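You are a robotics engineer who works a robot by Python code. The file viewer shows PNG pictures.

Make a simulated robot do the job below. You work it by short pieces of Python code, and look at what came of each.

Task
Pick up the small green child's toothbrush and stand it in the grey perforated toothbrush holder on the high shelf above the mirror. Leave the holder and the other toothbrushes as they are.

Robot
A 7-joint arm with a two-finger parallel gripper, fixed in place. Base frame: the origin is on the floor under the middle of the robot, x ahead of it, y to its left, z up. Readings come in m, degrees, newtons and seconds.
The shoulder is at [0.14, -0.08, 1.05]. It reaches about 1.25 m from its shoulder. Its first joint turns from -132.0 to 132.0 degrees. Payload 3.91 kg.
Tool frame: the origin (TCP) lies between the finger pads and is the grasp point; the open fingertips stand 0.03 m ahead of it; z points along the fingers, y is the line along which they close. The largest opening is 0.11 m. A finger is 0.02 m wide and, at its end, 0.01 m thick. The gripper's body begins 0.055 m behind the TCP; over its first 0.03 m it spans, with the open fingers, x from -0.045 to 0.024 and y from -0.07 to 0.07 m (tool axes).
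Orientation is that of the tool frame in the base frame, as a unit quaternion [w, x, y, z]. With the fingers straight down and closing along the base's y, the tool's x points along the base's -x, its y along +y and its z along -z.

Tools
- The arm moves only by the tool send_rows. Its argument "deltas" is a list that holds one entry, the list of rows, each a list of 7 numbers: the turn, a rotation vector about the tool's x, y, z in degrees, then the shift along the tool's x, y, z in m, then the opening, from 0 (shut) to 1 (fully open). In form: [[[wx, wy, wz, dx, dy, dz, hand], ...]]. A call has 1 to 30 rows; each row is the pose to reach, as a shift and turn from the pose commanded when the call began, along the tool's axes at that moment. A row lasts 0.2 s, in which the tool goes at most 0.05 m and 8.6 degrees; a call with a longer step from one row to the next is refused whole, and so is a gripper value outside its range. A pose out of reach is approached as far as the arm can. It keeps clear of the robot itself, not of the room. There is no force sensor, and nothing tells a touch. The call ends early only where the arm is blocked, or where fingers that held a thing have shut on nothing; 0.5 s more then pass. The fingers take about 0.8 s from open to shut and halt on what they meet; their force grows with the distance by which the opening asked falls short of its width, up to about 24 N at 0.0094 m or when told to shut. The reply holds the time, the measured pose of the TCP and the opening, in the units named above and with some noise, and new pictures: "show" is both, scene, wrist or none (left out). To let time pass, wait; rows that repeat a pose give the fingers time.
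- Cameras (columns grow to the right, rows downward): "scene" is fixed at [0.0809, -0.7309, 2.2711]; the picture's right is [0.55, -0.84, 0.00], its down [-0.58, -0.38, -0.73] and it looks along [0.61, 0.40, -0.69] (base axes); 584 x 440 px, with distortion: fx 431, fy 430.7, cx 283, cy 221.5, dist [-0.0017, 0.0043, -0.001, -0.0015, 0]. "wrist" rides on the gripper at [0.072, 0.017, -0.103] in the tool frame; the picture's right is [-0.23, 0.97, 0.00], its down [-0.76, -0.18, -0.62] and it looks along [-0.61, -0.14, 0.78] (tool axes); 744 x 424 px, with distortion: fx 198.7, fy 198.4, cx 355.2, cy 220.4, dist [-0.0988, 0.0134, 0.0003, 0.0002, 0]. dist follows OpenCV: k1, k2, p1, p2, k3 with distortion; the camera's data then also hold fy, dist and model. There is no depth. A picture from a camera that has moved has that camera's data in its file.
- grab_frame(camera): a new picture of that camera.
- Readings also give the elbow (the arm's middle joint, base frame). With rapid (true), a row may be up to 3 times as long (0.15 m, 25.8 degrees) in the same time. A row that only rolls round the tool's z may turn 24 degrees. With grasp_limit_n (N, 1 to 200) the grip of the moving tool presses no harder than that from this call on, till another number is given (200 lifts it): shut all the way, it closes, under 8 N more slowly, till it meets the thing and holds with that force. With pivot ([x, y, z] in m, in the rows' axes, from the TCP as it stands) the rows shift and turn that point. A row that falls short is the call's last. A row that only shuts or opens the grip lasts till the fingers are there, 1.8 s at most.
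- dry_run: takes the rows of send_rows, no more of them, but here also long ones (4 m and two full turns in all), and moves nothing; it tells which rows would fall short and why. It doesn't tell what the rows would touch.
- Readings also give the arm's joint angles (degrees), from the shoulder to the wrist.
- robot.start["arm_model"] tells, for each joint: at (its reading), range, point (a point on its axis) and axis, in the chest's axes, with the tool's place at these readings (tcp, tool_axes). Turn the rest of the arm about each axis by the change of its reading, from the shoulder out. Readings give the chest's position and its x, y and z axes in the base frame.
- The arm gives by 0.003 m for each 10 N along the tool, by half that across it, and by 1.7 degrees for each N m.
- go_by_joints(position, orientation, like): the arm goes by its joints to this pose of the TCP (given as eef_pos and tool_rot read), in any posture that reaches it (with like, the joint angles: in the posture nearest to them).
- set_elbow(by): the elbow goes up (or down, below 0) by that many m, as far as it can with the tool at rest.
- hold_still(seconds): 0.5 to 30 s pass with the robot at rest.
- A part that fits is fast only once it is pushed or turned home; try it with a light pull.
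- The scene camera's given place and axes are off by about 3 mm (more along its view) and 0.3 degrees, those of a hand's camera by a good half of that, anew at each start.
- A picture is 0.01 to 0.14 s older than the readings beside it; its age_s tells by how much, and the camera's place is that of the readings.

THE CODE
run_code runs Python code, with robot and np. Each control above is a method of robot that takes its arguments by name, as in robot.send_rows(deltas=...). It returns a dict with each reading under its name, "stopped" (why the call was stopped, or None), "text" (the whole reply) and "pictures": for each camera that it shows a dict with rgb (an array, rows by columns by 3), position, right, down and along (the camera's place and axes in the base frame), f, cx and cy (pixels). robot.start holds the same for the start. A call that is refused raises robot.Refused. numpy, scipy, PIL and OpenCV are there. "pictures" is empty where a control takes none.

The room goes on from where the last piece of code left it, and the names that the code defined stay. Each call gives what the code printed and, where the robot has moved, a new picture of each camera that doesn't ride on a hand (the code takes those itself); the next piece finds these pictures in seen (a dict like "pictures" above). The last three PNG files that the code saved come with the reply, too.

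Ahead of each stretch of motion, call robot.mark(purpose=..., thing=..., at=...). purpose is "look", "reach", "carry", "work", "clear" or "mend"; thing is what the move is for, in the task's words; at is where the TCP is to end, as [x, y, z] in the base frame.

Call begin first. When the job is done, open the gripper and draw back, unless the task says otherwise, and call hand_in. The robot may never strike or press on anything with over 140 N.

Request:
begin()

```text
The code runs in /workdir/runs/start0.
clock: 0.0
eef_pos: [0.663, -0.0867, 1.3614]
tool_rot: [0.0, 0.0, 1.0, -0.001]
finger_gap: 0.1098
joint angles: [0.2, -2.3, -0.5, 100.3, 0.0, 82.0, -0.8]
elbow: [0.1656, -0.0798, 1.5926]
chest position: [0.1395, -0.0001, 1.0504]
chest axes: [[1.0, 0.0, 0.0], [0.0, 1.0, 0.0], [0.0, 0.0, 1.0]]
at 0 s; pictures: scene
```

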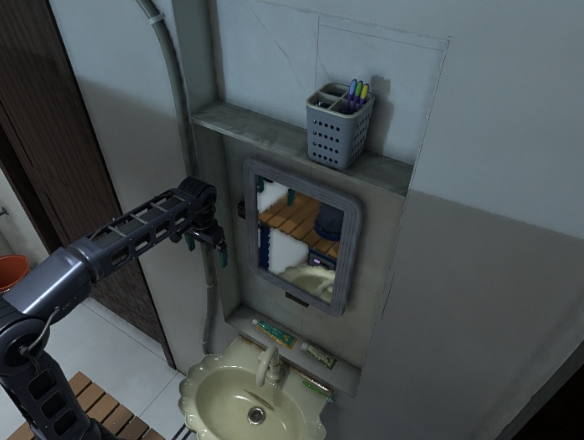

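```python
import numpy as np, cv2
from PIL import Image
print(robot.start.keys())
print(robot.start['arm_model'])
print(robot.start['text'])
s=robot.grab_frame(camera='scene'); w=robot.grab_frame(camera='wrist')
S0=s['pictures']['scene']; W0=w['pictures']['wrist']
print({k:v for k,v in S0.items() if k!='rgb'}); print({k:v for k,v in W0.items() if k!='rgb'})
def crop(p,box,k,name):
    im=Image.fromarray(p['rgb']).crop(box); im=im.resize((im.width*k,im.height*k),Image.BICUBIC); im.save(name)
crop(S0,(170,280,390,440),5,'a.png'); crop(S0,(280,60,400,180),8,'b.png'); crop(W0,(0,0,744,424),2,'c.png')
```

```text
dict_keys(['stopped', 'text', 'clock', 'eef_pos', 'tool_rot', 'finger_gap', 'joint angles', 'elbow', 'chest position', 'chest axes', 'pictures', 'arm_model'])
{'at': [0.25, -2.26, -0.54, 100.26, -0.02, 82.0, -0.79], 'range': [[-129.0, 129.0], [-84.0, 118.0], [-147.0, 147.0], [2.0, 147.0], [-164.0, 164.0], [-115.0, 115.0], [-172.0, 172.0]], 'point': [[0.0, -0.08, -0.1698], [0.0, -0.08, 0.0002], [-0.0064, -0.0799, 0.1623], [0.0231, -0.0805, 0.5423], [0.1875, -0.0827, 0.5642], [0.5236, -0.0874, 0.5169], [0.5236, -0.0874, 0.4469]], 'axis': [[0.0, 0.0, -1.0], [0.0043, 1.0, 0.0], [-0.0395, 0.0002, 0.9992], [0.0138, 0.9999, 0.0003], [0.9902, -0.0136, -0.1392], [0.0137, 0.9999, -0.0001], [0.0, -0.0001, -1.0]], 'slides': [False, False, False, False, False, False, False], 'tcp': [0.5236, -0.0874, 0.3119], 'tool_axes': [[-1.0, -0.0001, 0.0], [-0.0001, 1.0, -0.0001], [0.0, -0.0001, -1.0]]}
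clock: 0.0
eef_pos: [0.663, -0.0867, 1.3614]
tool_rot: [0.0, 0.0, 1.0, -0.001]
finger_gap: 0.1098
joint angles: [0.2, -2.3, -0.5, 100.3, 0.0, 82.0, -0.8]
elbow: [0.1656, -0.0798, 1.5926]
chest position: [0.1395, -0.0001, 1.0504]
chest axes: [[1.0, 0.0, 0.0], [0.0, 1.0, 0.0], [0.0, 0.0, 1.0]]
{'position': array([ 0.0809, -0.7309,  2.2711]), 'right': array([ 0.546 , -0.8378,  0.    ]), 'down': array([-0.5759, -0.3753, -0.7263]), 'along': array([ 0.6085,  0.3966, -0.6874]), 'f': 431.0, 'cx': 283.0, 'cy': 221.5, 'fy': 430.7, 'dist': array([-0.0017,  0.0043, -0.001 , -0.0015,  0.    ]), 'model': 'radial', 'age_s': 0.036}
{'position': array([ 0.5913, -0.0699,  1.4641]), 'right': array([2.257e-01, 9.743e-01, 5.000e-04]), 'down': array([ 0.7623, -0.1768,  0.6226]), 'along': array([ 0.6066, -0.1401, -0.7825]), 'f': 198.7, 'cx': 355.2, 'cy': 220.4, 'fy': 198.4, 'dist': array([-0.0988,  0.0134,  0.0003,  0.0002,  0.    ]), 'model': 'radial', 'age_s': 0.032}
at 0 s; pictures: a.png, b.png, c.png
```

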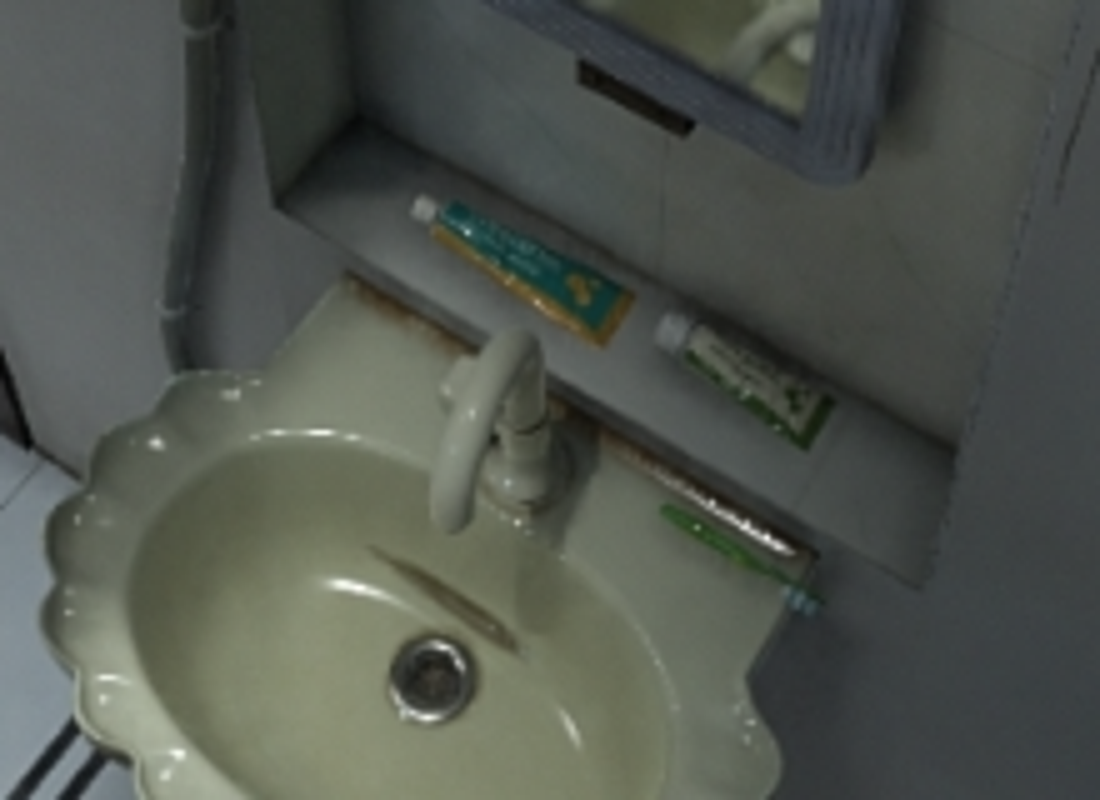

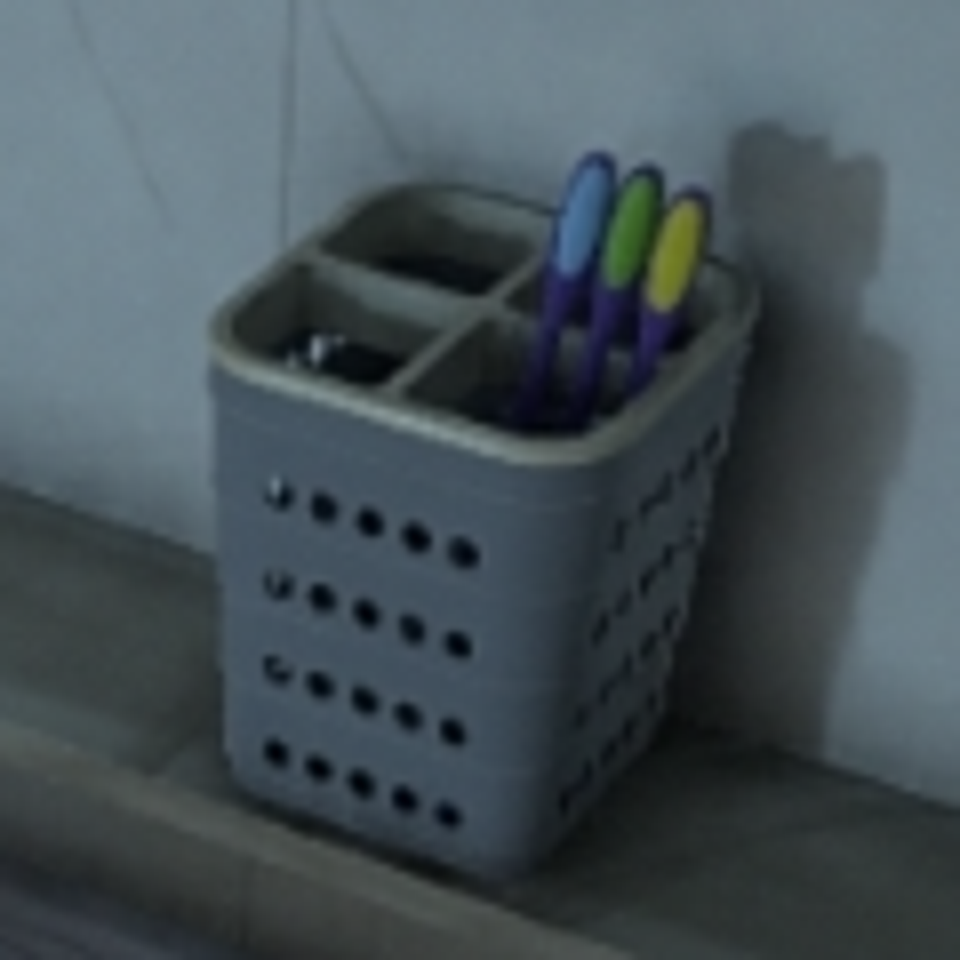

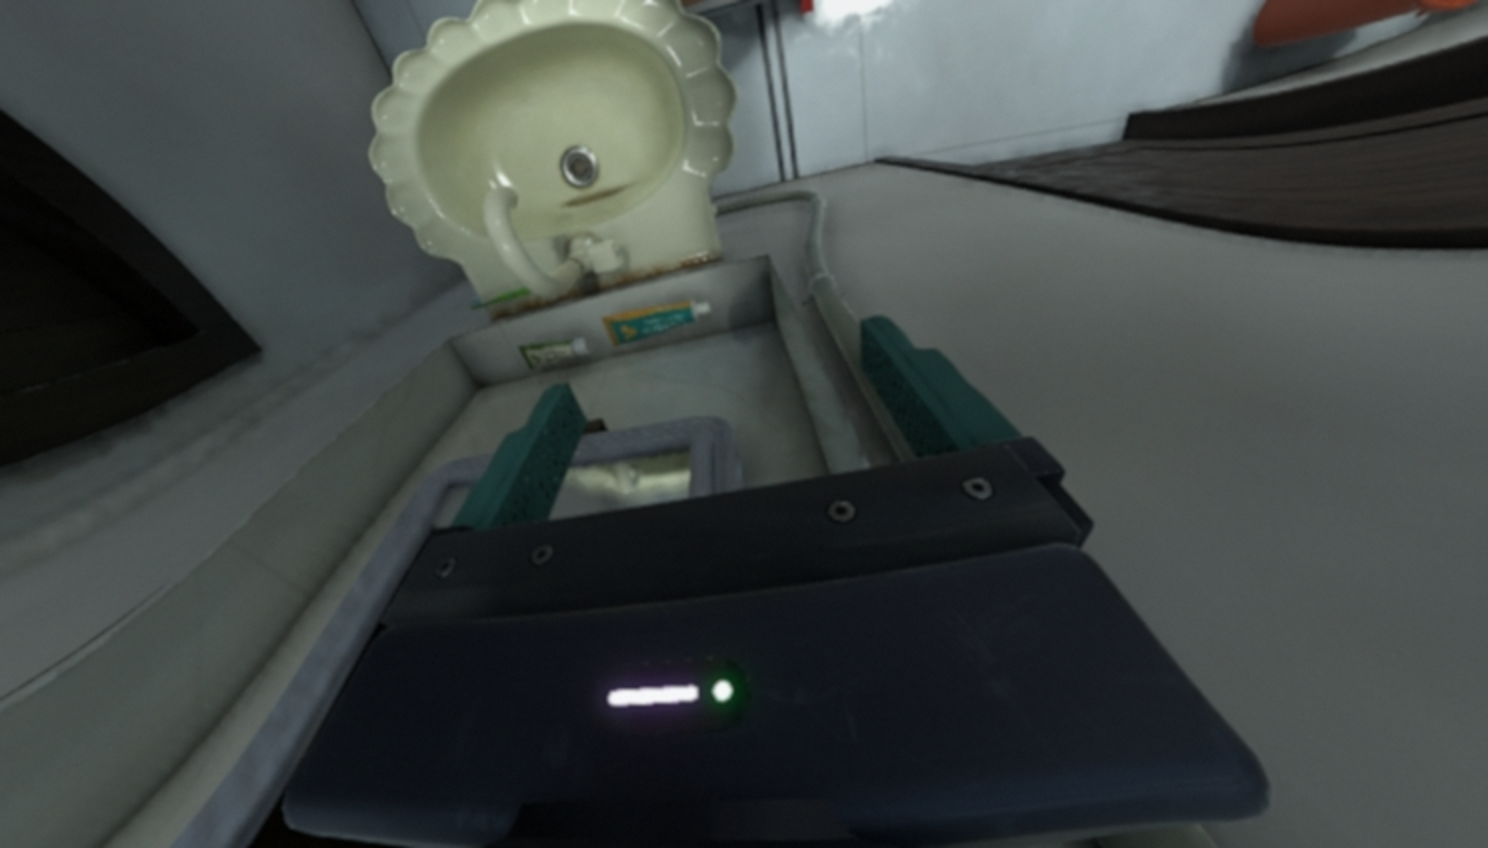

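```python
def avg(cam,n=8):
    ps=[robot.grab_frame(camera=cam)['pictures'][cam] for _ in range(n)]
    p=dict(ps[-1]); p['rgb']=np.clip(np.mean([q['rgb'].astype(float) for q in ps],0)+.5,0,255).astype(np.uint8)
    for k in ['position','right','down','along']: p[k]=np.mean([q[k] for q in ps],0)
    return p
def Kof(p): return np.array([[p['f'],0,p['cx']],[0,p['fy'],p['cy']],[0,0,1]])
def Rof(p):
    R=np.array([p['right'],p['down'],p['along']]); u,s,vt=np.linalg.svd(R); return u@vt
def ray(p,uv):
    n=cv2.undistortPointsIter(np.array([[uv]],float),Kof(p),np.array(p['dist']),None,None,(3,100,1e-10))[0,0]
    d=Rof(p).T@np.array([n[0],n[1],1]); return np.array(p['position']),d/np.linalg.norm(d)
def proj(p,X):
    X=np.atleast_2d(np.array(X,float)); Xc=(Rof(p)@(X-p['position']).T).T
    return cv2.projectPoints(Xc,np.zeros(3),np.zeros(3),Kof(p),np.array(p['dist']))[0][:,0]
def tri(*obs):
    A=np.zeros((3,3));b=np.zeros(3)
    for p,uv in obs:
        o,d=ray(p,uv); M=np.eye(3)-np.outer(d,d); A+=M; b+=M@o
    X=np.linalg.solve(A,b); return X.round(4),[np.round(proj(p,X)[0]-uv,1) for p,uv in obs]
def plane(p,uv,ax,val):
    o,d=ray(p,uv); return (o+d*(val-o[ax])/d[ax]).round(4)
from PIL import ImageDraw
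def view(p,box,k,name,gain=1.0,pts=None,step=10,lines=None):
    a=np.clip(255*(p['rgb']/255.)**(1/gain),0,255).astype(np.uint8)
    im=Image.fromarray(a).crop(box); im=im.resize((im.width*k,im.height*k),Image.BICUBIC); d=ImageDraw.Draw(im)
    f=lambda u,v:((u-box[0]+.5)*k,(v-box[1]+.5)*k)
    for u in range(-(-box[0]//step)*step,box[2],step):
        x=f(u,0)[0]; d.line([x,0,x,8],fill='yellow'); d.text((x+2,8),str(u),fill='yellow')
    for v in range(-(-box[1]//step)*step,box[3],step):
        y=f(0,v)[1]; d.line([0,y,8,y],fill='yellow'); d.text((10,y-5),str(v),fill='yellow')
    if pts is not None:
        for u,v in proj(p,pts):
            x,y=f(u,v); d.ellipse([x-3,y-3,x+3,y+3],outline='red')
    if lines is not None:
        for L in lines:
            d.line([f(u,v) for u,v in proj(p,L)],fill='red')
    im.save(name)
S0=avg('scene');W0=avg('wrist')
view(S0,(230,305,370,410),9,'a.png',1.4); view(W0,(210,100,400,205),7,'b.png',1.2); view(S0,(160,0,480,240),4,'c.png',1.4,step=20)
```

```text
at 0 s; pictures: a.png, b.png, c.png
```

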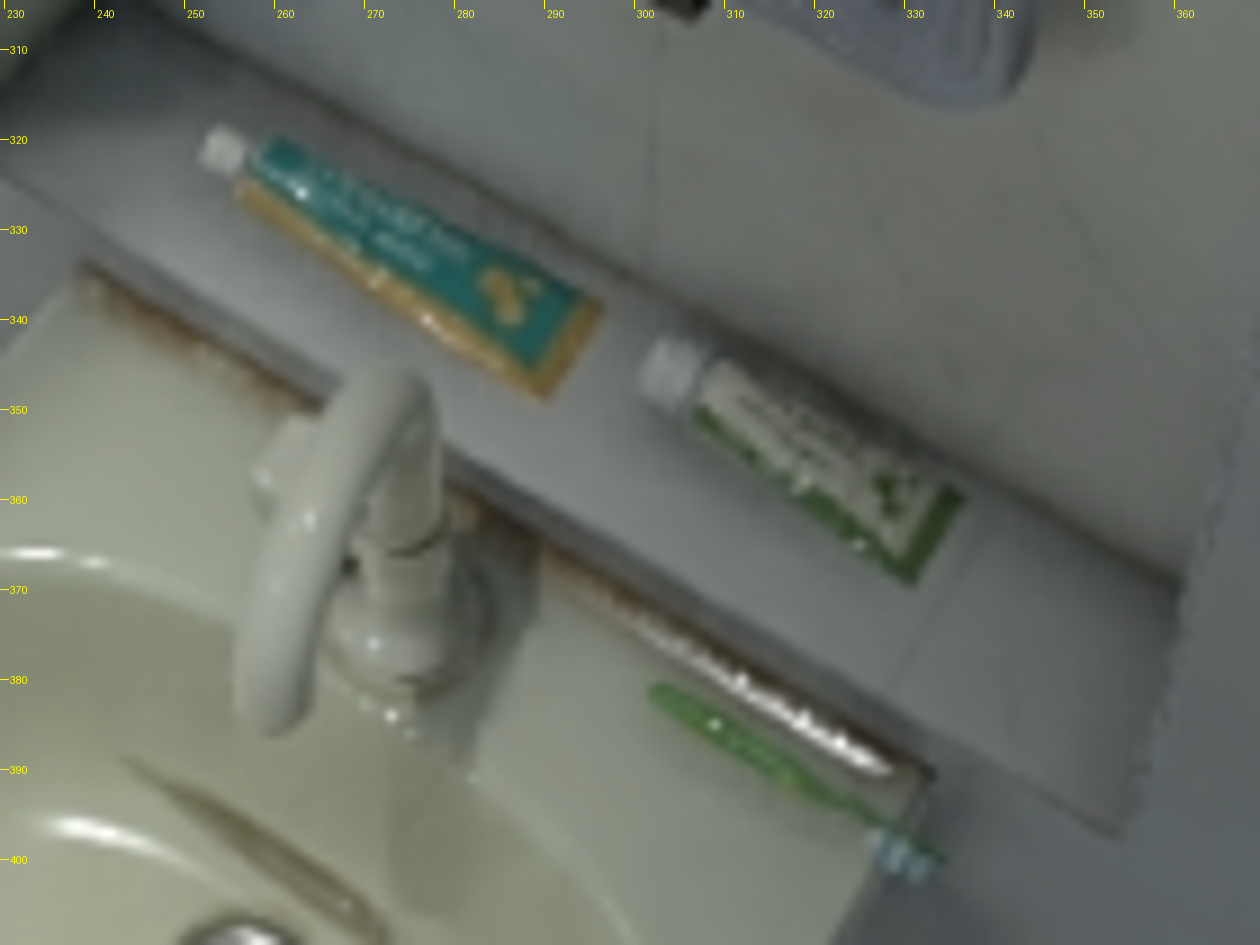

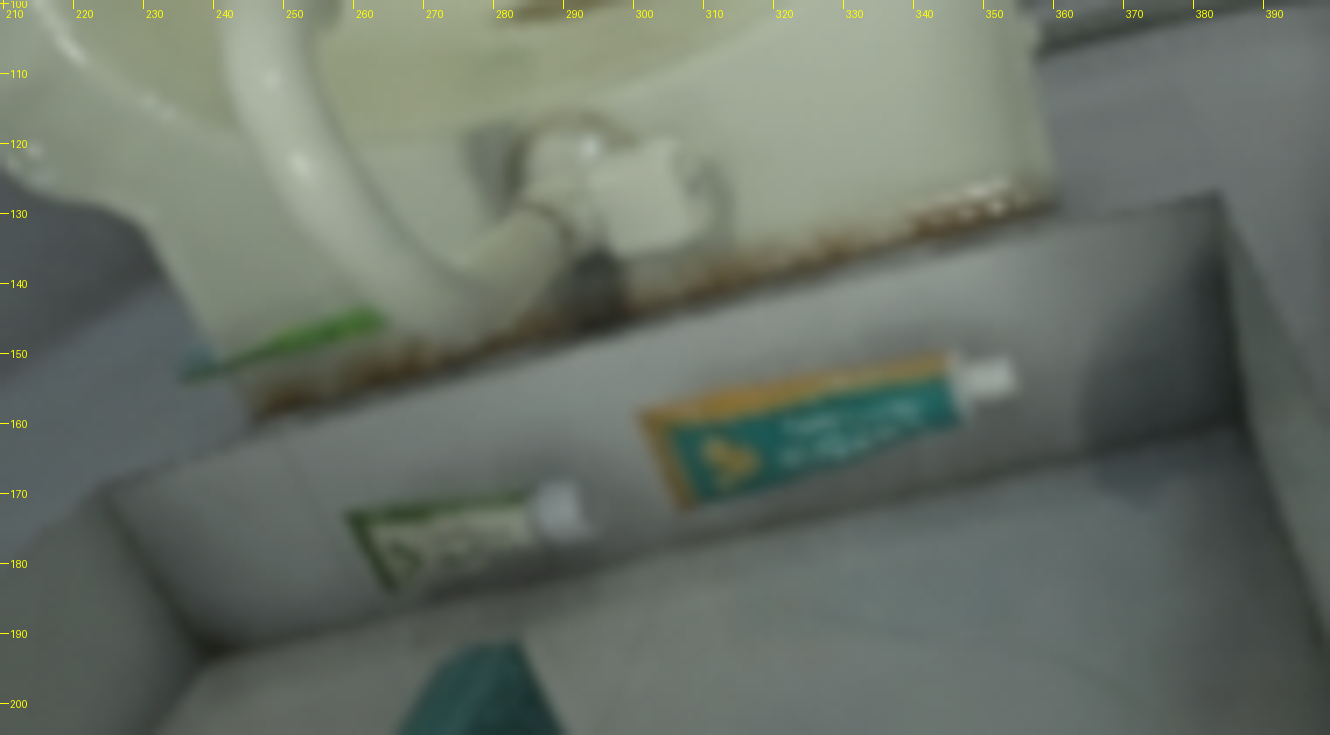

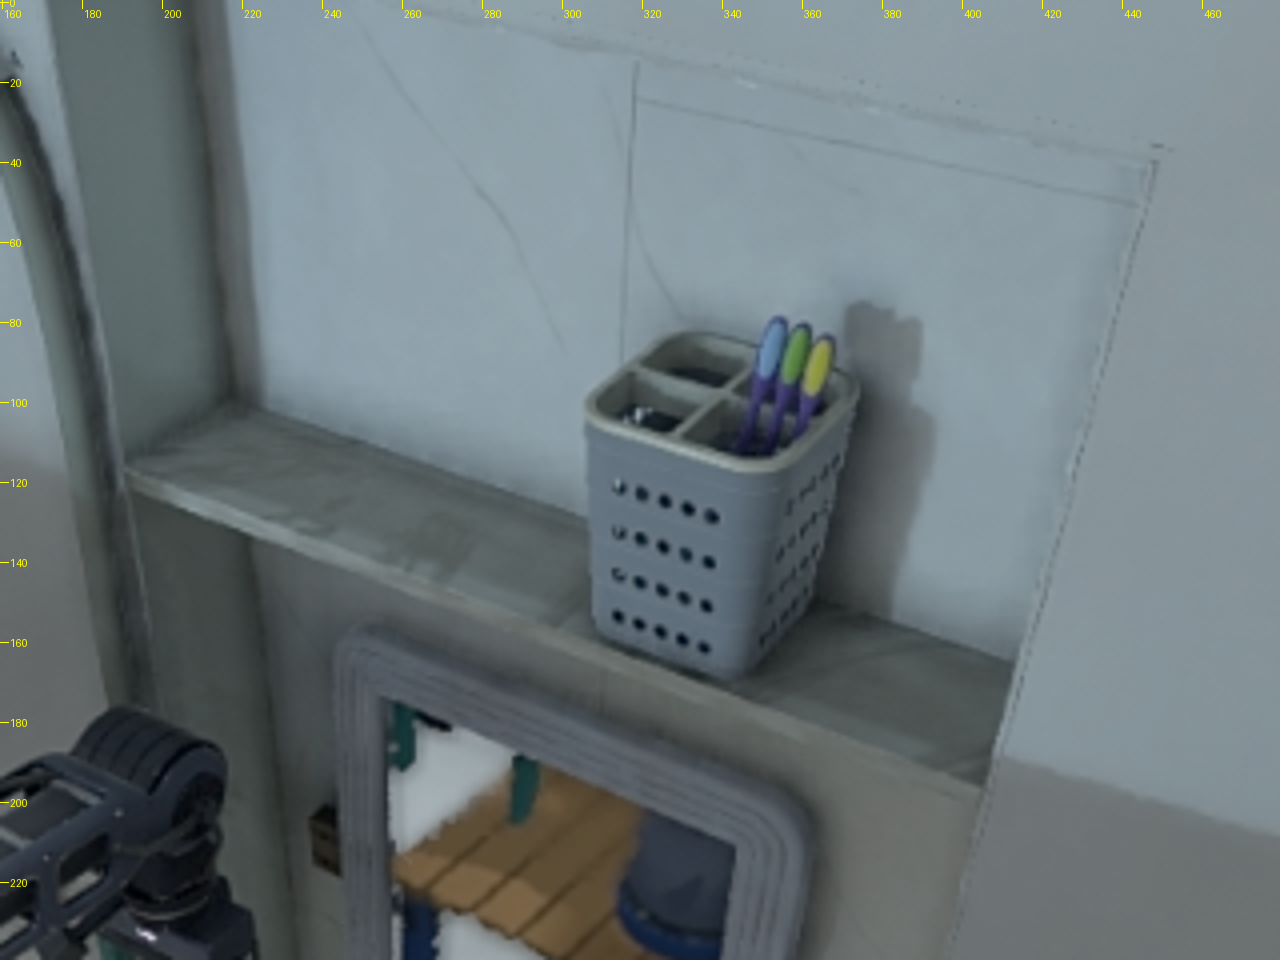

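```python
pairs={'brush tail':((302,380.7),(264,144.7)),'brush tip':((334.5,400.2),(235.3,153.6)),
'tube cap':((254.3,321.2),(351,153.3)),'tube c1':((290,349),(300.7,158.5)),'tube c2':((296.7,338.3),(307,172.5)),
't2 c1':((330.7,369.7),(258.7,172.5)),'t2 c2':((337,359),(265,184.5)),'cap2':((304,346),(289.3,172)),
'niche FR':((354,397.3),(224,169)),'niche FL':((224.7,321),(384,127)),'niche BL':((241,303.5),(387,160.5)),
'sink BR':((333.3,390.3),(245.5,159.5)),'sink BL':((239,333.7),(360,129.5)),'drain':((256,415.5),(289.5,83))}
for k,(a,b) in pairs.items(): print(k,*tri((S0,a),(W0,b)))
```

```text
brush tail [ 0.7128 -0.3987  0.8306] [array([-0.,  0.]), array([0., 0.])]
brush tip [ 0.7195 -0.5237  0.8115] [array([-0.5,  0.5]), array([0.1, 0.7])]
tube cap [ 0.7983 -0.1309  0.867 ] [array([-0.5,  0.5]), array([-0.1,  0.8])]
tube c1 [ 0.7874 -0.2988  0.8369] [array([-0.6,  0.6]), array([0., 1.])]
tube c2 [ 0.8391 -0.2963  0.837 ] [array([-0.5,  0.6]), array([0.1, 0.8])]
t2 c1 [ 0.7986 -0.4635  0.8342] [array([-0.6,  0.7]), array([0.1, 0.9])]
t2 c2 [ 0.8466 -0.4633  0.8359] [array([-0.5,  0.7]), array([0.1, 0.9])]
cap2 [ 0.8128 -0.3433  0.8634] [array([-0.5,  0.6]), array([0.1, 0.8])]
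niche FR [ 0.7527 -0.578   0.8371] [array([-0.5,  0.6]), array([0.1, 0.8])]
niche FL [ 0.7525 -0.019   0.8344] [array([-0.7,  0.4]), array([-0.3,  1.1])]
niche BL [ 0.8564 -0.0235  0.8347] [array([ 0.1, -0.1]), array([ 0. , -0.1])]
sink BR [ 0.75   -0.5028  0.8064] [array([-0.6,  0.6]), array([0.1, 0.8])]
sink BL [ 0.7483 -0.0911  0.8129] [array([-0.5,  0.4]), array([-0.2,  0.8])]
drain [ 0.5711 -0.2927  0.6838] [array([-0.5,  0.3]), array([-0.1,  0.7])]
at 0 s; pictures: none, as the robot has not moved
```

```python
print('tail',plane(S0,(302,380.7),2,.815),'tip',plane(S0,(334.5,400.2),2,.815))
for n,uv in {'shelf FL':(191,116.5),'shelf FR':(405,196.5),'shelf mid':(300,157),'niche top R':(449,39.5),'niche top L':(275,5),'nicheFR':(354,397.3),'nicheFL':(224.7,321),'left edge top':(171,0)}.items(): print(n,plane(S0,uv,0,.752))
zs=plane(S0,(300,157),0,.752)[2]
for n,uv in {'shelf BL':(218,100),'shelf BR':(412,164.5),'hb FL':(308,158),'hb FR':(343,170),'hb BR':(363,150)}.items(): print(n,plane(S0,uv,2,zs))
view(S0,(295,70,385,175),10,'a.png',1.5,step=5); view(S0,(300,72,380,122),16,'b.png',1.8,step=5); view(S0,(150,140,400,440),4,'c.png',1.5,step=20)
```

```text
tail [ 0.7197 -0.3951  0.815 ] tip [ 0.7206 -0.5247  0.815 ]
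shelf FL [ 0.752  -0.0236  1.7292]
shelf FR [ 0.752  -0.5785  1.7275]
shelf mid [ 0.752  -0.3377  1.7289]
niche top R [ 0.752  -0.5844  2.0307]
niche top L [ 0.752  -0.2771  2.027 ]
nicheFR [ 0.752  -0.5793  0.8448]
nicheFL [ 0.752  -0.0239  0.8418]
left edge top [ 0.752  -0.0215  1.9941]
shelf BL [ 0.8542 -0.0251  1.7289]
shelf BR [ 0.8588 -0.5519  1.7289]
hb FL [ 0.7583 -0.3541  1.7289]
hb FR [ 0.7611 -0.4377  1.7289]
hb BR [ 0.8514 -0.4408  1.7289]
at 0 s; pictures: a.png, b.png, c.png
```

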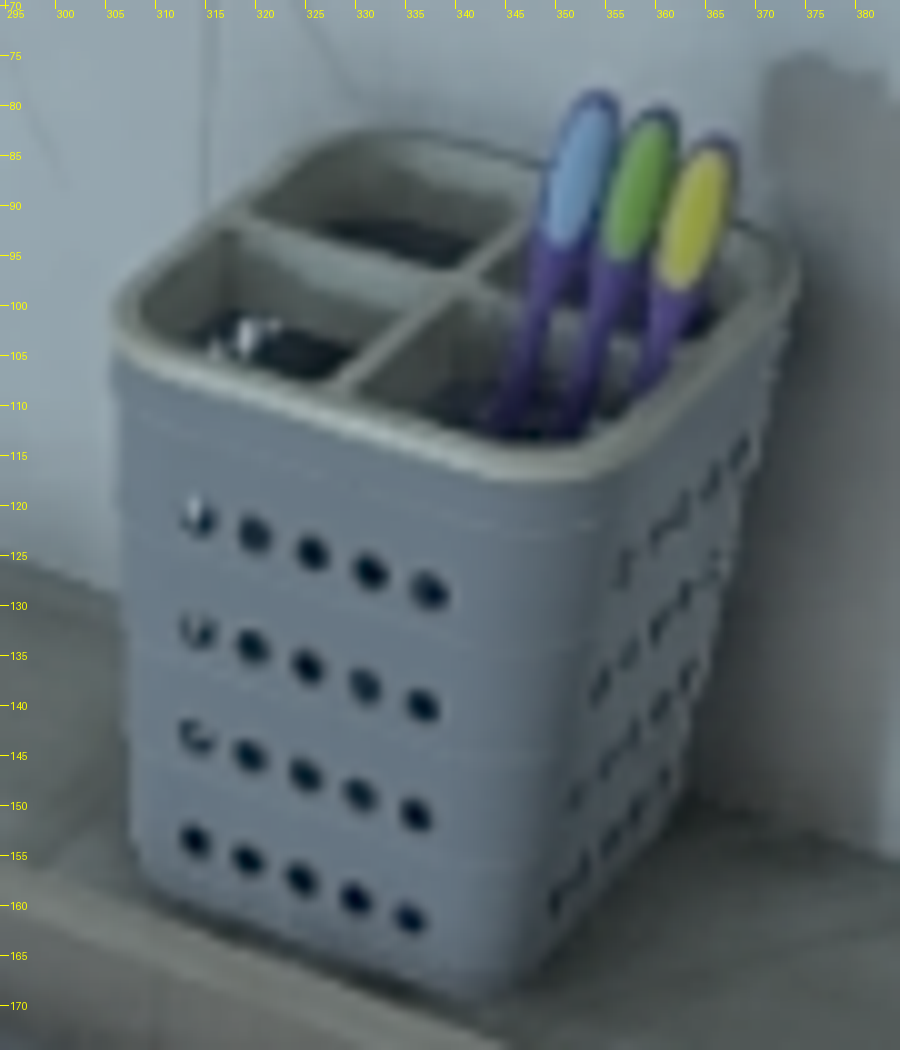

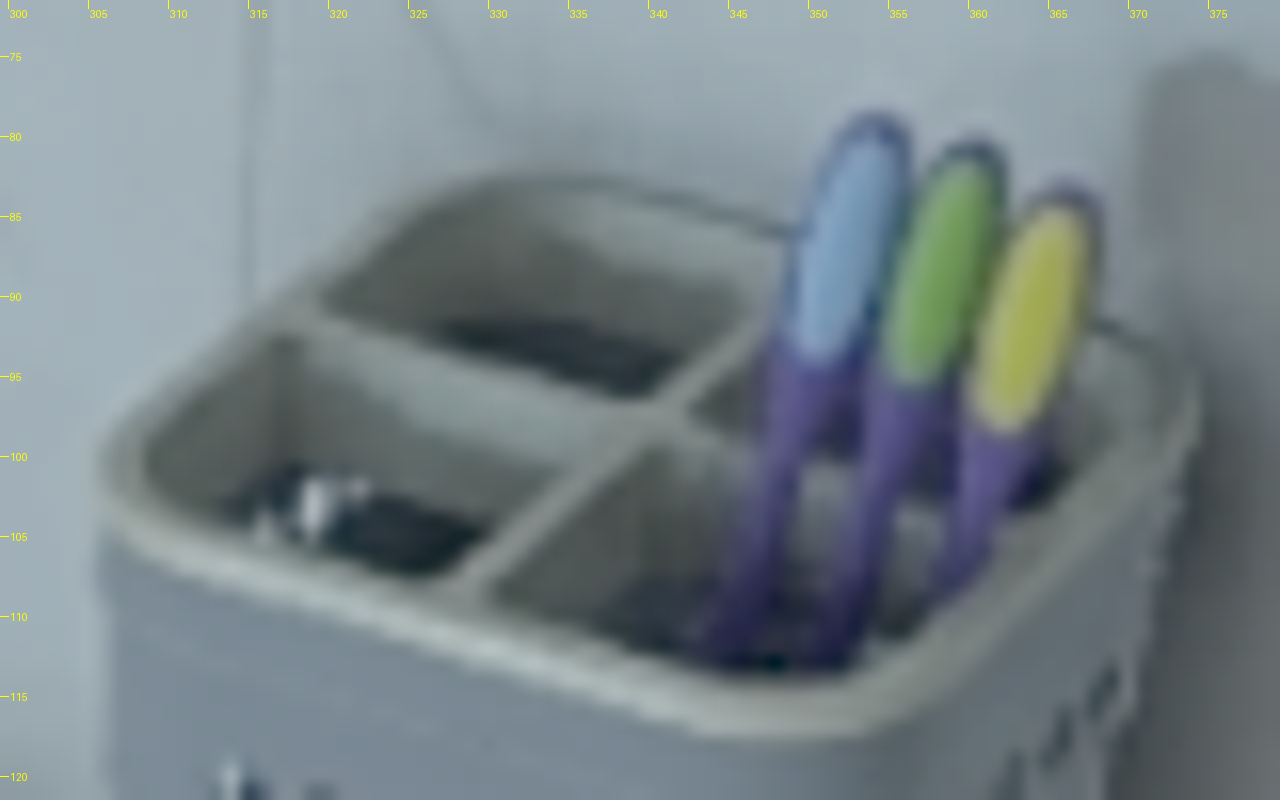

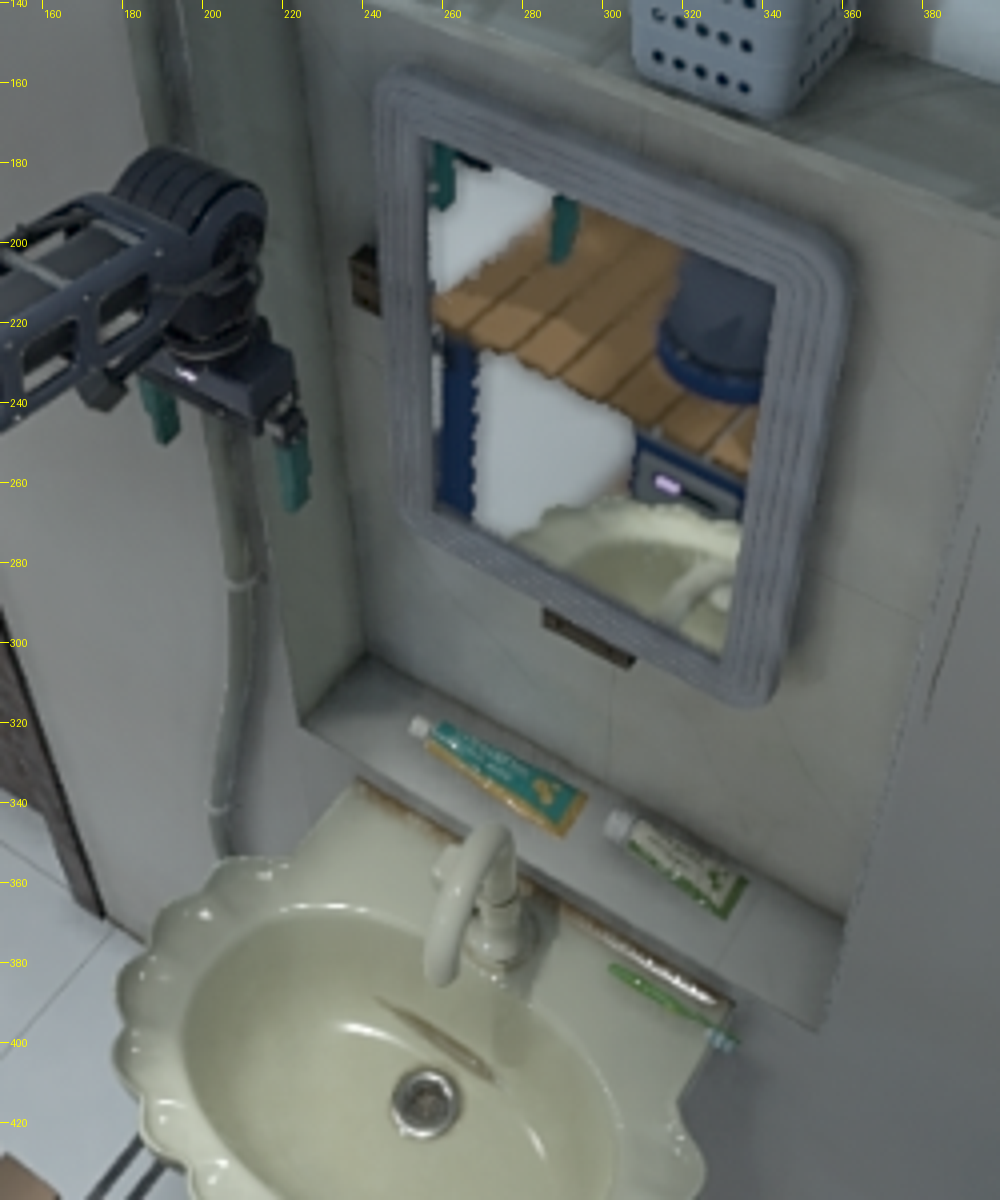

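```python
from scipy.spatial.transform import Rotation as Ro, Slerp
from scipy.optimize import least_squares
np.set_printoptions(suppress=True,precision=4,linewidth=160)
AM=robot.start['arm_model']; CH=np.array(robot.start['chest position'])
def fk(q):
    R=np.eye(3);t=np.zeros(3);P=[];Ax=[]
    for i in range(7):
        a=np.array(AM['axis'][i]);a=a/np.linalg.norm(a);p=np.array(AM['point'][i])
        P.append(R@p+t+CH);Ax.append(R@a)
        Ri=Ro.from_rotvec(a*np.radians(q[i]-AM['at'][i])).as_matrix()
        t=R@(p-Ri@p)+t;R=R@Ri
    return R@np.array(AM['tcp'])+t+CH,R@np.array(AM['tool_axes']).T,np.array(P),np.array(Ax)
rng=np.array(AM['range'])
def ik(p,R,q0,w=1e-5):
    def f(q):
        a,b,_,_=fk(q); return np.r_[a-p,0.3*Ro.from_matrix(b@R.T).as_rotvec(),w*(q-q0)]
    r=least_squares(f,np.clip(q0,rng[:,0]+.01,rng[:,1]-.01),bounds=(rng[:,0],rng[:,1])); return r.x,np.linalg.norm(r.fun[:6])
for x in (.80,.805,.81):
    c=plane(S0,(340.5,97.3),0,x); print('cross',c)
    for n,uv in {'front mid':(326,110.3),'left mid':(317,90.8),'right mid':(366.7,104.5),'back mid':(351,87)}.items(): print('  ',n,plane(S0,uv,2,c[2]))
for n,uv in {'blue':(354.5,78.5),'green':(360.5,80),'yel':(366.3,83)}.items(): print(n,plane(S0,uv,0,.81))
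print('faucet tip',tri((S0,(260,383)),(W0,(251,97))),'base',tri((S0,(274,364)),(W0,(286,133))))
def Rz(z,x):
    z=np.array(z,float);z/=np.linalg.norm(z);x=np.array(x,float);x=x-z*(x@z);x/=np.linalg.norm(x);return np.c_[x,np.cross(z,x),z]
q0=np.array(robot.start['joint angles'])
q,e=ik(np.array([.72,-.49,.84]),Rz([0,0,-1],[0,-1,0]),np.array([35,50,0,80,0,50,-125.]));print(q,e,fk(q)[2][[3,5]])
for pit in (0,10,15,20):
  for yaw in (0,-15,-30):
    z=[np.cos(np.radians(pit))*np.cos(np.radians(yaw)),np.cos(np.radians(pit))*np.sin(np.radians(yaw)),-np.sin(np.radians(pit))]
    R=Rz(z,[0,0,1])
    for h in (1.96,1.87):
        q,e=ik(np.array([.828,-.372,h])-.025*R[:,2],R,np.array([30,15,0,40,0,40,-160.]));print(pit,yaw,h,q.round(0),round(e,4))
```

```text
cross [ 0.8    -0.3975  1.8655]
   front mid [ 0.7394 -0.3985  1.8655]
   left mid [ 0.7984 -0.3452  1.8655]
   right mid [ 0.8017 -0.4532  1.8655]
   back mid [ 0.8509 -0.3951  1.8655]
cross [ 0.805  -0.3952  1.8626]
   front mid [ 0.7441 -0.3961  1.8626]
   left mid [ 0.8035 -0.3424  1.8626]
   right mid [ 0.8069 -0.4512  1.8626]
   back mid [ 0.8564 -0.3927  1.8626]
cross [ 0.81   -0.3929  1.8598]
   front mid [ 0.7486 -0.3938  1.8598]
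   left mid [ 0.8085 -0.3398  1.8598]
   right mid [ 0.8118 -0.4493  1.8598]
   back mid [ 0.8617 -0.3904  1.8598]
blue [ 0.81   -0.4181  1.9056]
green [ 0.81   -0.4306  1.9058]
yel [ 0.81   -0.443   1.9031]
faucet tip (array([ 0.58  , -0.3165,  0.9479]), [array([-0.4,  0.3]), array([-0. ,  0.7])]) base (array([ 0.6902, -0.2958,  0.8779]), [array([-0.2,  0.2]), array([-0. ,  0.3])])
[  35.2364   41.0604    0.0112  104.0716   -0.0019   34.8683 -125.2184] 8.596149065106273e-07 [[ 0.457  -0.3043  1.4291]
 [ 0.72   -0.49    1.045 ]]
0 0 1.96 [  55.   40.  132.   34.  -90.   58. -172.] 0.0396
0 0 1.87 [  70.   41.  124.   49.  -72.   51. -172.] 0.0
0 -15 1.96 [  47.   33.  113.   23.  -90.   59. -172.] 0.0099
0 -15 1.87 [  78.   17.   79.   53.  -29.   33. -172.] 0.0
0 -30 1.96 [  22.   25.   11.   10.  -23.   56. -172.] 0.0034
0 -30 1.87 [  21.    7.    1.   53.  -20.   32. -163.] 0.0
10 0 1.96 [  53.   38.  130.   31.  -90.   67. -172.] 0.0652
10 0 1.87 [  59.   44.  135.   42.  -90.   69. -172.] 0.0165
10 -15 1.96 [  44.   31.  112.   20.  -90.   67. -172.] 0.0394
10 -15 1.87 [  65.   22.   80.   40.  -40.   52. -172.] 0.0
10 -30 1.96 [  25.   25.   28.   10.  -36.   64. -172.] 0.0341
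10 -30 1.87 [  20.   12.    1.   41.  -14.   48. -169.] 0.0
15 0 1.96 [  52.   37.  130.   29.  -90.   71. -172.] 0.0789
15 0 1.87 [  57.   43.  134.   39.  -90.   74. -172.] 0.028
15 -15 1.96 [  44.   31.  111.   19.  -90.   71. -172.] 0.0548
15 -15 1.87 [  56.   27.   89.   31.  -57.   65. -172.] 0.0
15 -30 1.96 [  26.   25.   37.   10.  -43.   68. -171.] 0.0499
15 -30 1.87 [  20.   16.   -0.   31.  -11.   58. -171.] 0.0
20 0 1.96 [  51.   36.  129.   28.  -90.   74. -172.] 0.0931
20 0 1.87 [  55.   41.  133.   37.  -90.   78. -172.] 0.0404
20 -15 1.96 [  43.   31.  111.   19.  -90.   74. -172.] 0.0705
20 -15 1.87 [  47.   34.  115.   25.  -90.   78. -172.] 0.009
20 -30 1.96 [  26.   25.   37.   10.  -42.   71. -172.] 0.0659
20 -30 1.87 [  24.   26.   26.   10.  -32.   75. -172.] 0.0009
at 0 s; pictures: none, as the robot has not moved
```

```python
def Rplace(pit,yaw):
    z=[np.cos(np.radians(pit))*np.cos(np.radians(yaw)),np.cos(np.radians(pit))*np.sin(np.radians(yaw)),-np.sin(np.radians(pit))]
    return Rz(z,[0,0,-1])
for pit,h in ((-25,1.975),(-15,1.975),(-5,1.96),(0,1.93),(10,1.88),(15,1.875)):
  for yaw in (0,-15):
        R=Rplace(pit,yaw);q,e=ik(np.array([.828,-.372,h])-.025*R[:,2],R,np.array([30,15,0,40,0,40,0.]));print(pit,yaw,h,q.round(0),round(e,4))
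view(W0,(130,170,420,340),4,'a.png',1.5,step=20)
p,R,P,Ax=fk(q0)
def boxl(p,R,x,y,z):
    c=[p+R@np.array([a,b,cc]) for a in x for b in y for cc in z]
    return [[c[i],c[j]] for i in range(8) for j in range(i) if bin(i^j).count('1')==1]
view(S0,(160,165,250,280),9,'b.png',1.8,pts=[p,P[5],P[6]],lines=boxl(p,R,(-.045,.024),(-.07,.07),(-.085,-.055))+boxl(p,R,(-.01,.01),(-.065,-.055),(0,.03))+boxl(p,R,(-.01,.01),(.065,.055),(0,.03)))
view(W0,(0,0,744,424),2,'c.png',1.8,step=50,lines=boxl(p,R,(-.045,.024),(-.07,.07),(-.085,-.055))+boxl(p,R,(-.01,.01),(-.065,-.055),(0,.03))+boxl(p,R,(-.01,.01),(.065,.055),(0,.03)))
```

```text
-25 0 1.975 [ 68.  21.  70.  43.  26.  17. -44.] 0.0
-25 -15 1.975 [ 52.  13.  39.  47.  16.   8. -24.] 0.0
-15 0 1.975 [ 46.  18.  29.  32.  36.  35. -35.] 0.0
-15 -15 1.975 [ 34.  14.  14.  37.  16.  25. -16.] 0.0
-5 0 1.96 [ 38.  25.  22.  15.  23.  52. -23.] 0.0
-5 -15 1.96 [ 31.  17.  10.  28.  10.  41. -10.] 0.0
0 0 1.93 [ 41.  20.  21.  26.  27.  52. -25.] 0.0
0 -15 1.93 [ 31.  15.   9.  33.  11.  43. -11.] 0.0
10 0 1.88 [ 41.  18.  18.  30.  26.  58. -25.] 0.0
10 -15 1.88 [ 31.  14.   7.  37.  10.  51. -10.] 0.0
15 0 1.875 [ 37.  24.  17.  18.  20.  69. -20.] 0.0
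15 -15 1.875 [30. 17.  7. 28.  8. 60. -8.] 0.0
at 0 s; pictures: a.png, b.png, c.png
```

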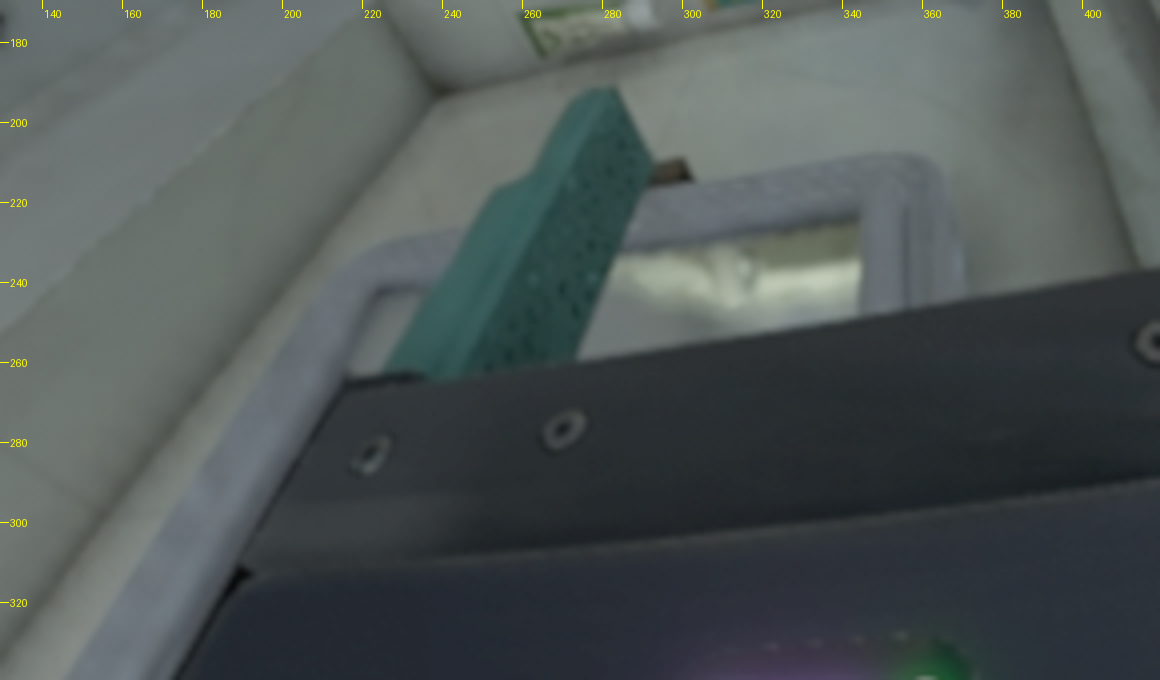

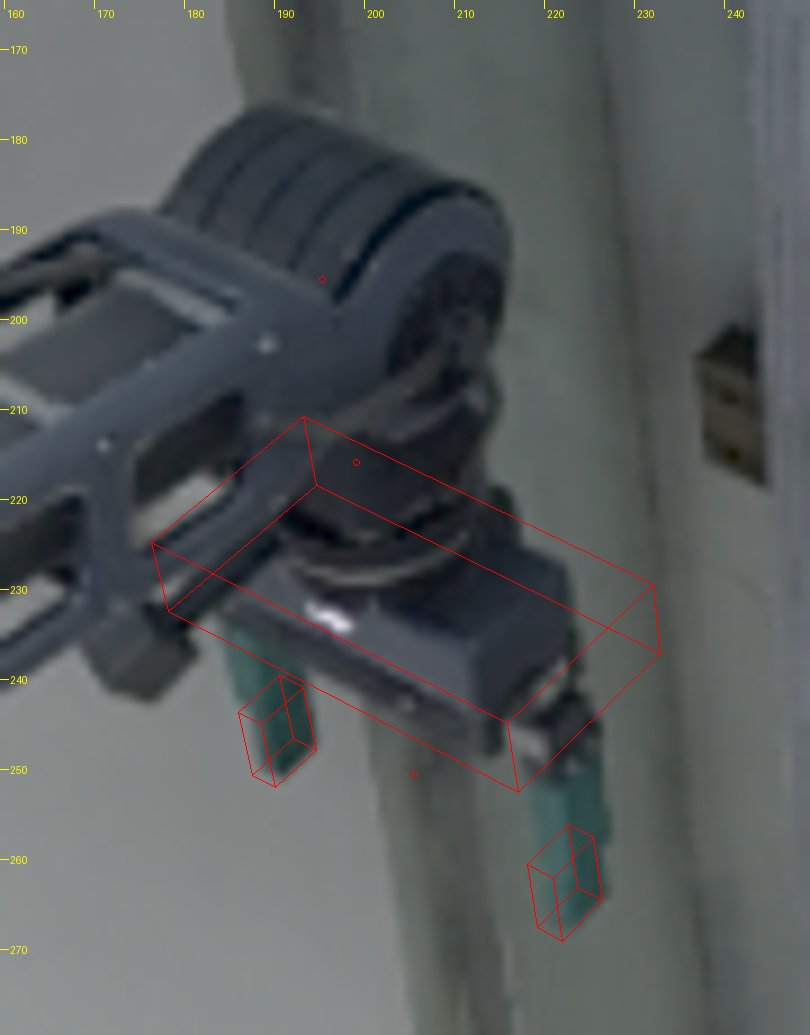

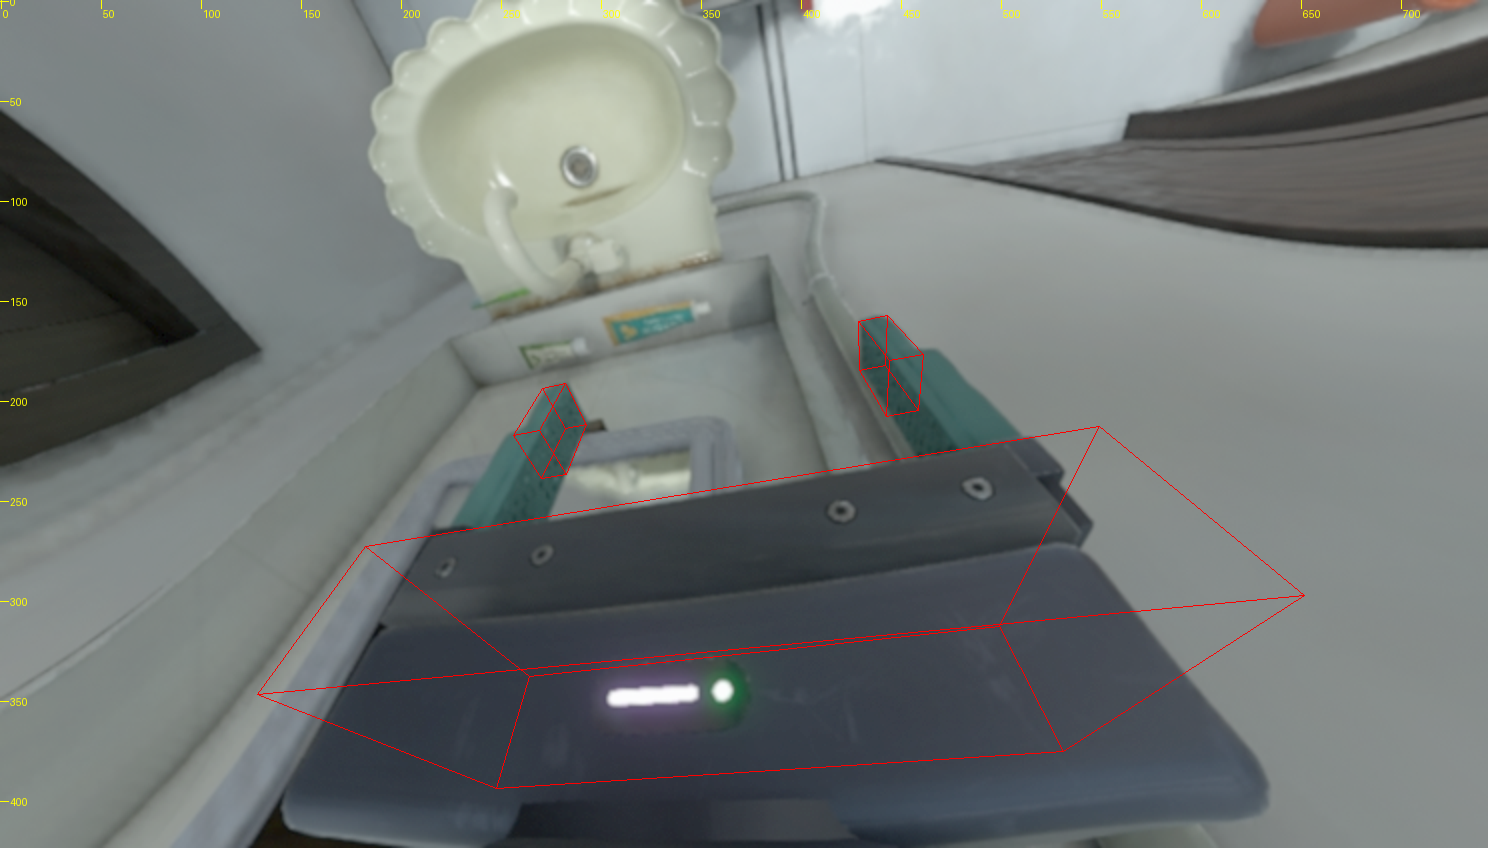

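```python
print('mirror',tri((S0,(257.5,265)),(W0,(344.5,225))),tri((S0,(330,305)),(W0,(222.5,242))))
print('tap top',plane(S0,(266,353),1,-.305),plane(S0,(272,346),1,-.30),plane(W0,(252,123),1,-.305))
from scipy.interpolate import CubicSpline, PchipInterpolator
def q2R(q): return Ro.from_quat([q[1],q[2],q[3],q[0]]).as_matrix()
def state(n=6):
    rs=[robot.grab_frame(camera='wrist') for _ in range(n)]
    return rs
r=robot.grab_frame(camera='wrist'); print(r.keys(), r['text'])
CMD=[np.array(robot.start['eef_pos']),q2R(robot.start['tool_rot'])]
def rows_of(poses):
    p0,R0=CMD
    return [[*map(float,np.degrees(Ro.from_matrix(R0.T@R).as_rotvec())),*map(float,R0.T@(p-p0)),float(g)] for p,R,g in poses]
def send(poses,**k):
    r=robot.send_rows(deltas=[rows_of(poses)],**k); print(r['text'])
    if not r['stopped']: CMD[0],CMD[1]=np.array(poses[-1][0]),poses[-1][1]
    return r
def bez(P,s):
    P=[np.array(p,float) for p in P]
    while len(P)>1: P=[a+(b-a)*s for a,b in zip(P,P[1:])]
    return P[0]
def ease(n,a=.25):
    t=np.linspace(0,1,1001);v=np.minimum(1,np.minimum(t,1-t)/a);s=np.cumsum(v);s=(s-s[0])/(s[-1]-s[0]);return np.interp(np.arange(1,n+1)/n,t,s)
def slerp(A,B,s): return A@Ro.from_rotvec(Ro.from_matrix(A.T@B).as_rotvec()*s).as_matrix()
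def steps(poses):
    L=[(CMD[0],CMD[1],0)]+list(poses)
    return max(np.linalg.norm(a[0]-b[0]) for a,b in zip(L,L[1:])),max(np.degrees(Ro.from_matrix(a[1].T@b[1]).magnitude()) for a,b in zip(L,L[1:]))
Rg=Rz([0,0,-1],[0,1,0]); hover=np.array([.712,-.488,.895])
path=[(bez([CMD[0],[.665,-.40,1.28],[.69,-.495,1.18],hover],s),slerp(CMD[1],Rg,min(1,s/.85)),1-.73*min(1,s/.85)) for s in ease(25)]
print(steps(path)); print(np.array([p[0] for p in path])[::2])
print(robot.dry_run(deltas=[rows_of(path)])['text'])
```

```text
mirror (array([ 0.8243, -0.1439,  1.1754]), [array([-0.2,  0.6]), array([0.3, 1.1])]) (array([ 0.8179, -0.4223,  1.1681]), [array([-0.4,  0.9]), array([0.4, 1.4])])
tap top [ 0.6369 -0.305   1.0409] [ 0.6772 -0.3     1.0206] [ 0.6268 -0.305   1.018 ]
dict_keys(['stopped', 'text', 'taken', 'pictures']) taken
(np.float64(0.040792106614342856), np.float64(5.647062418555131))
[[ 0.663  -0.0908  1.3603]
 [ 0.6633 -0.1221  1.3519]
 [ 0.6644 -0.1801  1.3344]
 [ 0.667  -0.2545  1.3069]
 [ 0.6709 -0.3209  1.2741]
 [ 0.6758 -0.3749  1.2364]
 [ 0.6815 -0.4173  1.1927]
 [ 0.6879 -0.449   1.1417]
 [ 0.6947 -0.4708  1.0823]
 [ 0.7018 -0.4836  1.0134]
 [ 0.7075 -0.488   0.9505]
 [ 0.7109 -0.4883  0.9093]
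 [ 0.712  -0.488   0.895 ]]
every row is in reach
at 0 s; pictures: scene
```

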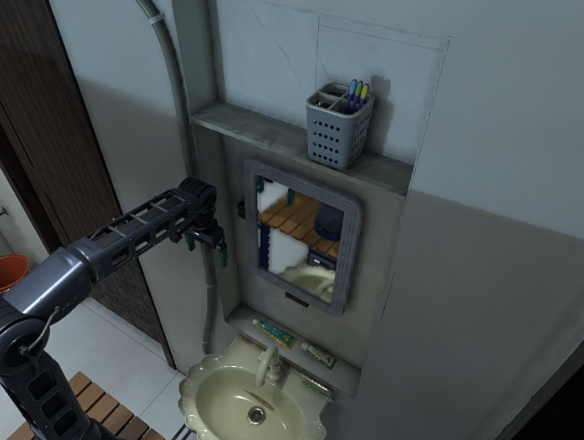

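```python
robot.mark(purpose='reach',thing="small green child's toothbrush",at=[.72,-.488,.84])
r=send(path)
W1=avg('wrist'); S1=avg('scene')
view(W1,(0,0,744,424),2,'a.png',1.2,step=50); view(W1,(270,60,450,220),7,'b.png',1.2,pts=[[.7197,-.3951,.815],[.7206,-.5247,.815]]); view(S1,(230,280,400,440),6,'c.png',1.5)
```

```text
clock: 5.5
eef_pos: [0.7123, -0.488, 0.8954]
tool_rot: [-0.001, 0.707, 0.708, 0.002]
finger_gap: 0.0304
joint angles: [20.8, 37.7, -19.4, 104.9, 18.4, 40.6, 39.4]
elbow: [0.4762, -0.2255, 1.4536]
joints allow a turn about the tool's z of: [170.0, -280.0]
chest position: [0.1396, -0.0002, 1.0504]
chest axes: [[1.0, 0.0, -0.0001], [0.0, 1.0, 0.0001], [0.0001, -0.0001, 1.0]]
at 6 s; pictures: scene, a.png, b.png, c.png
```

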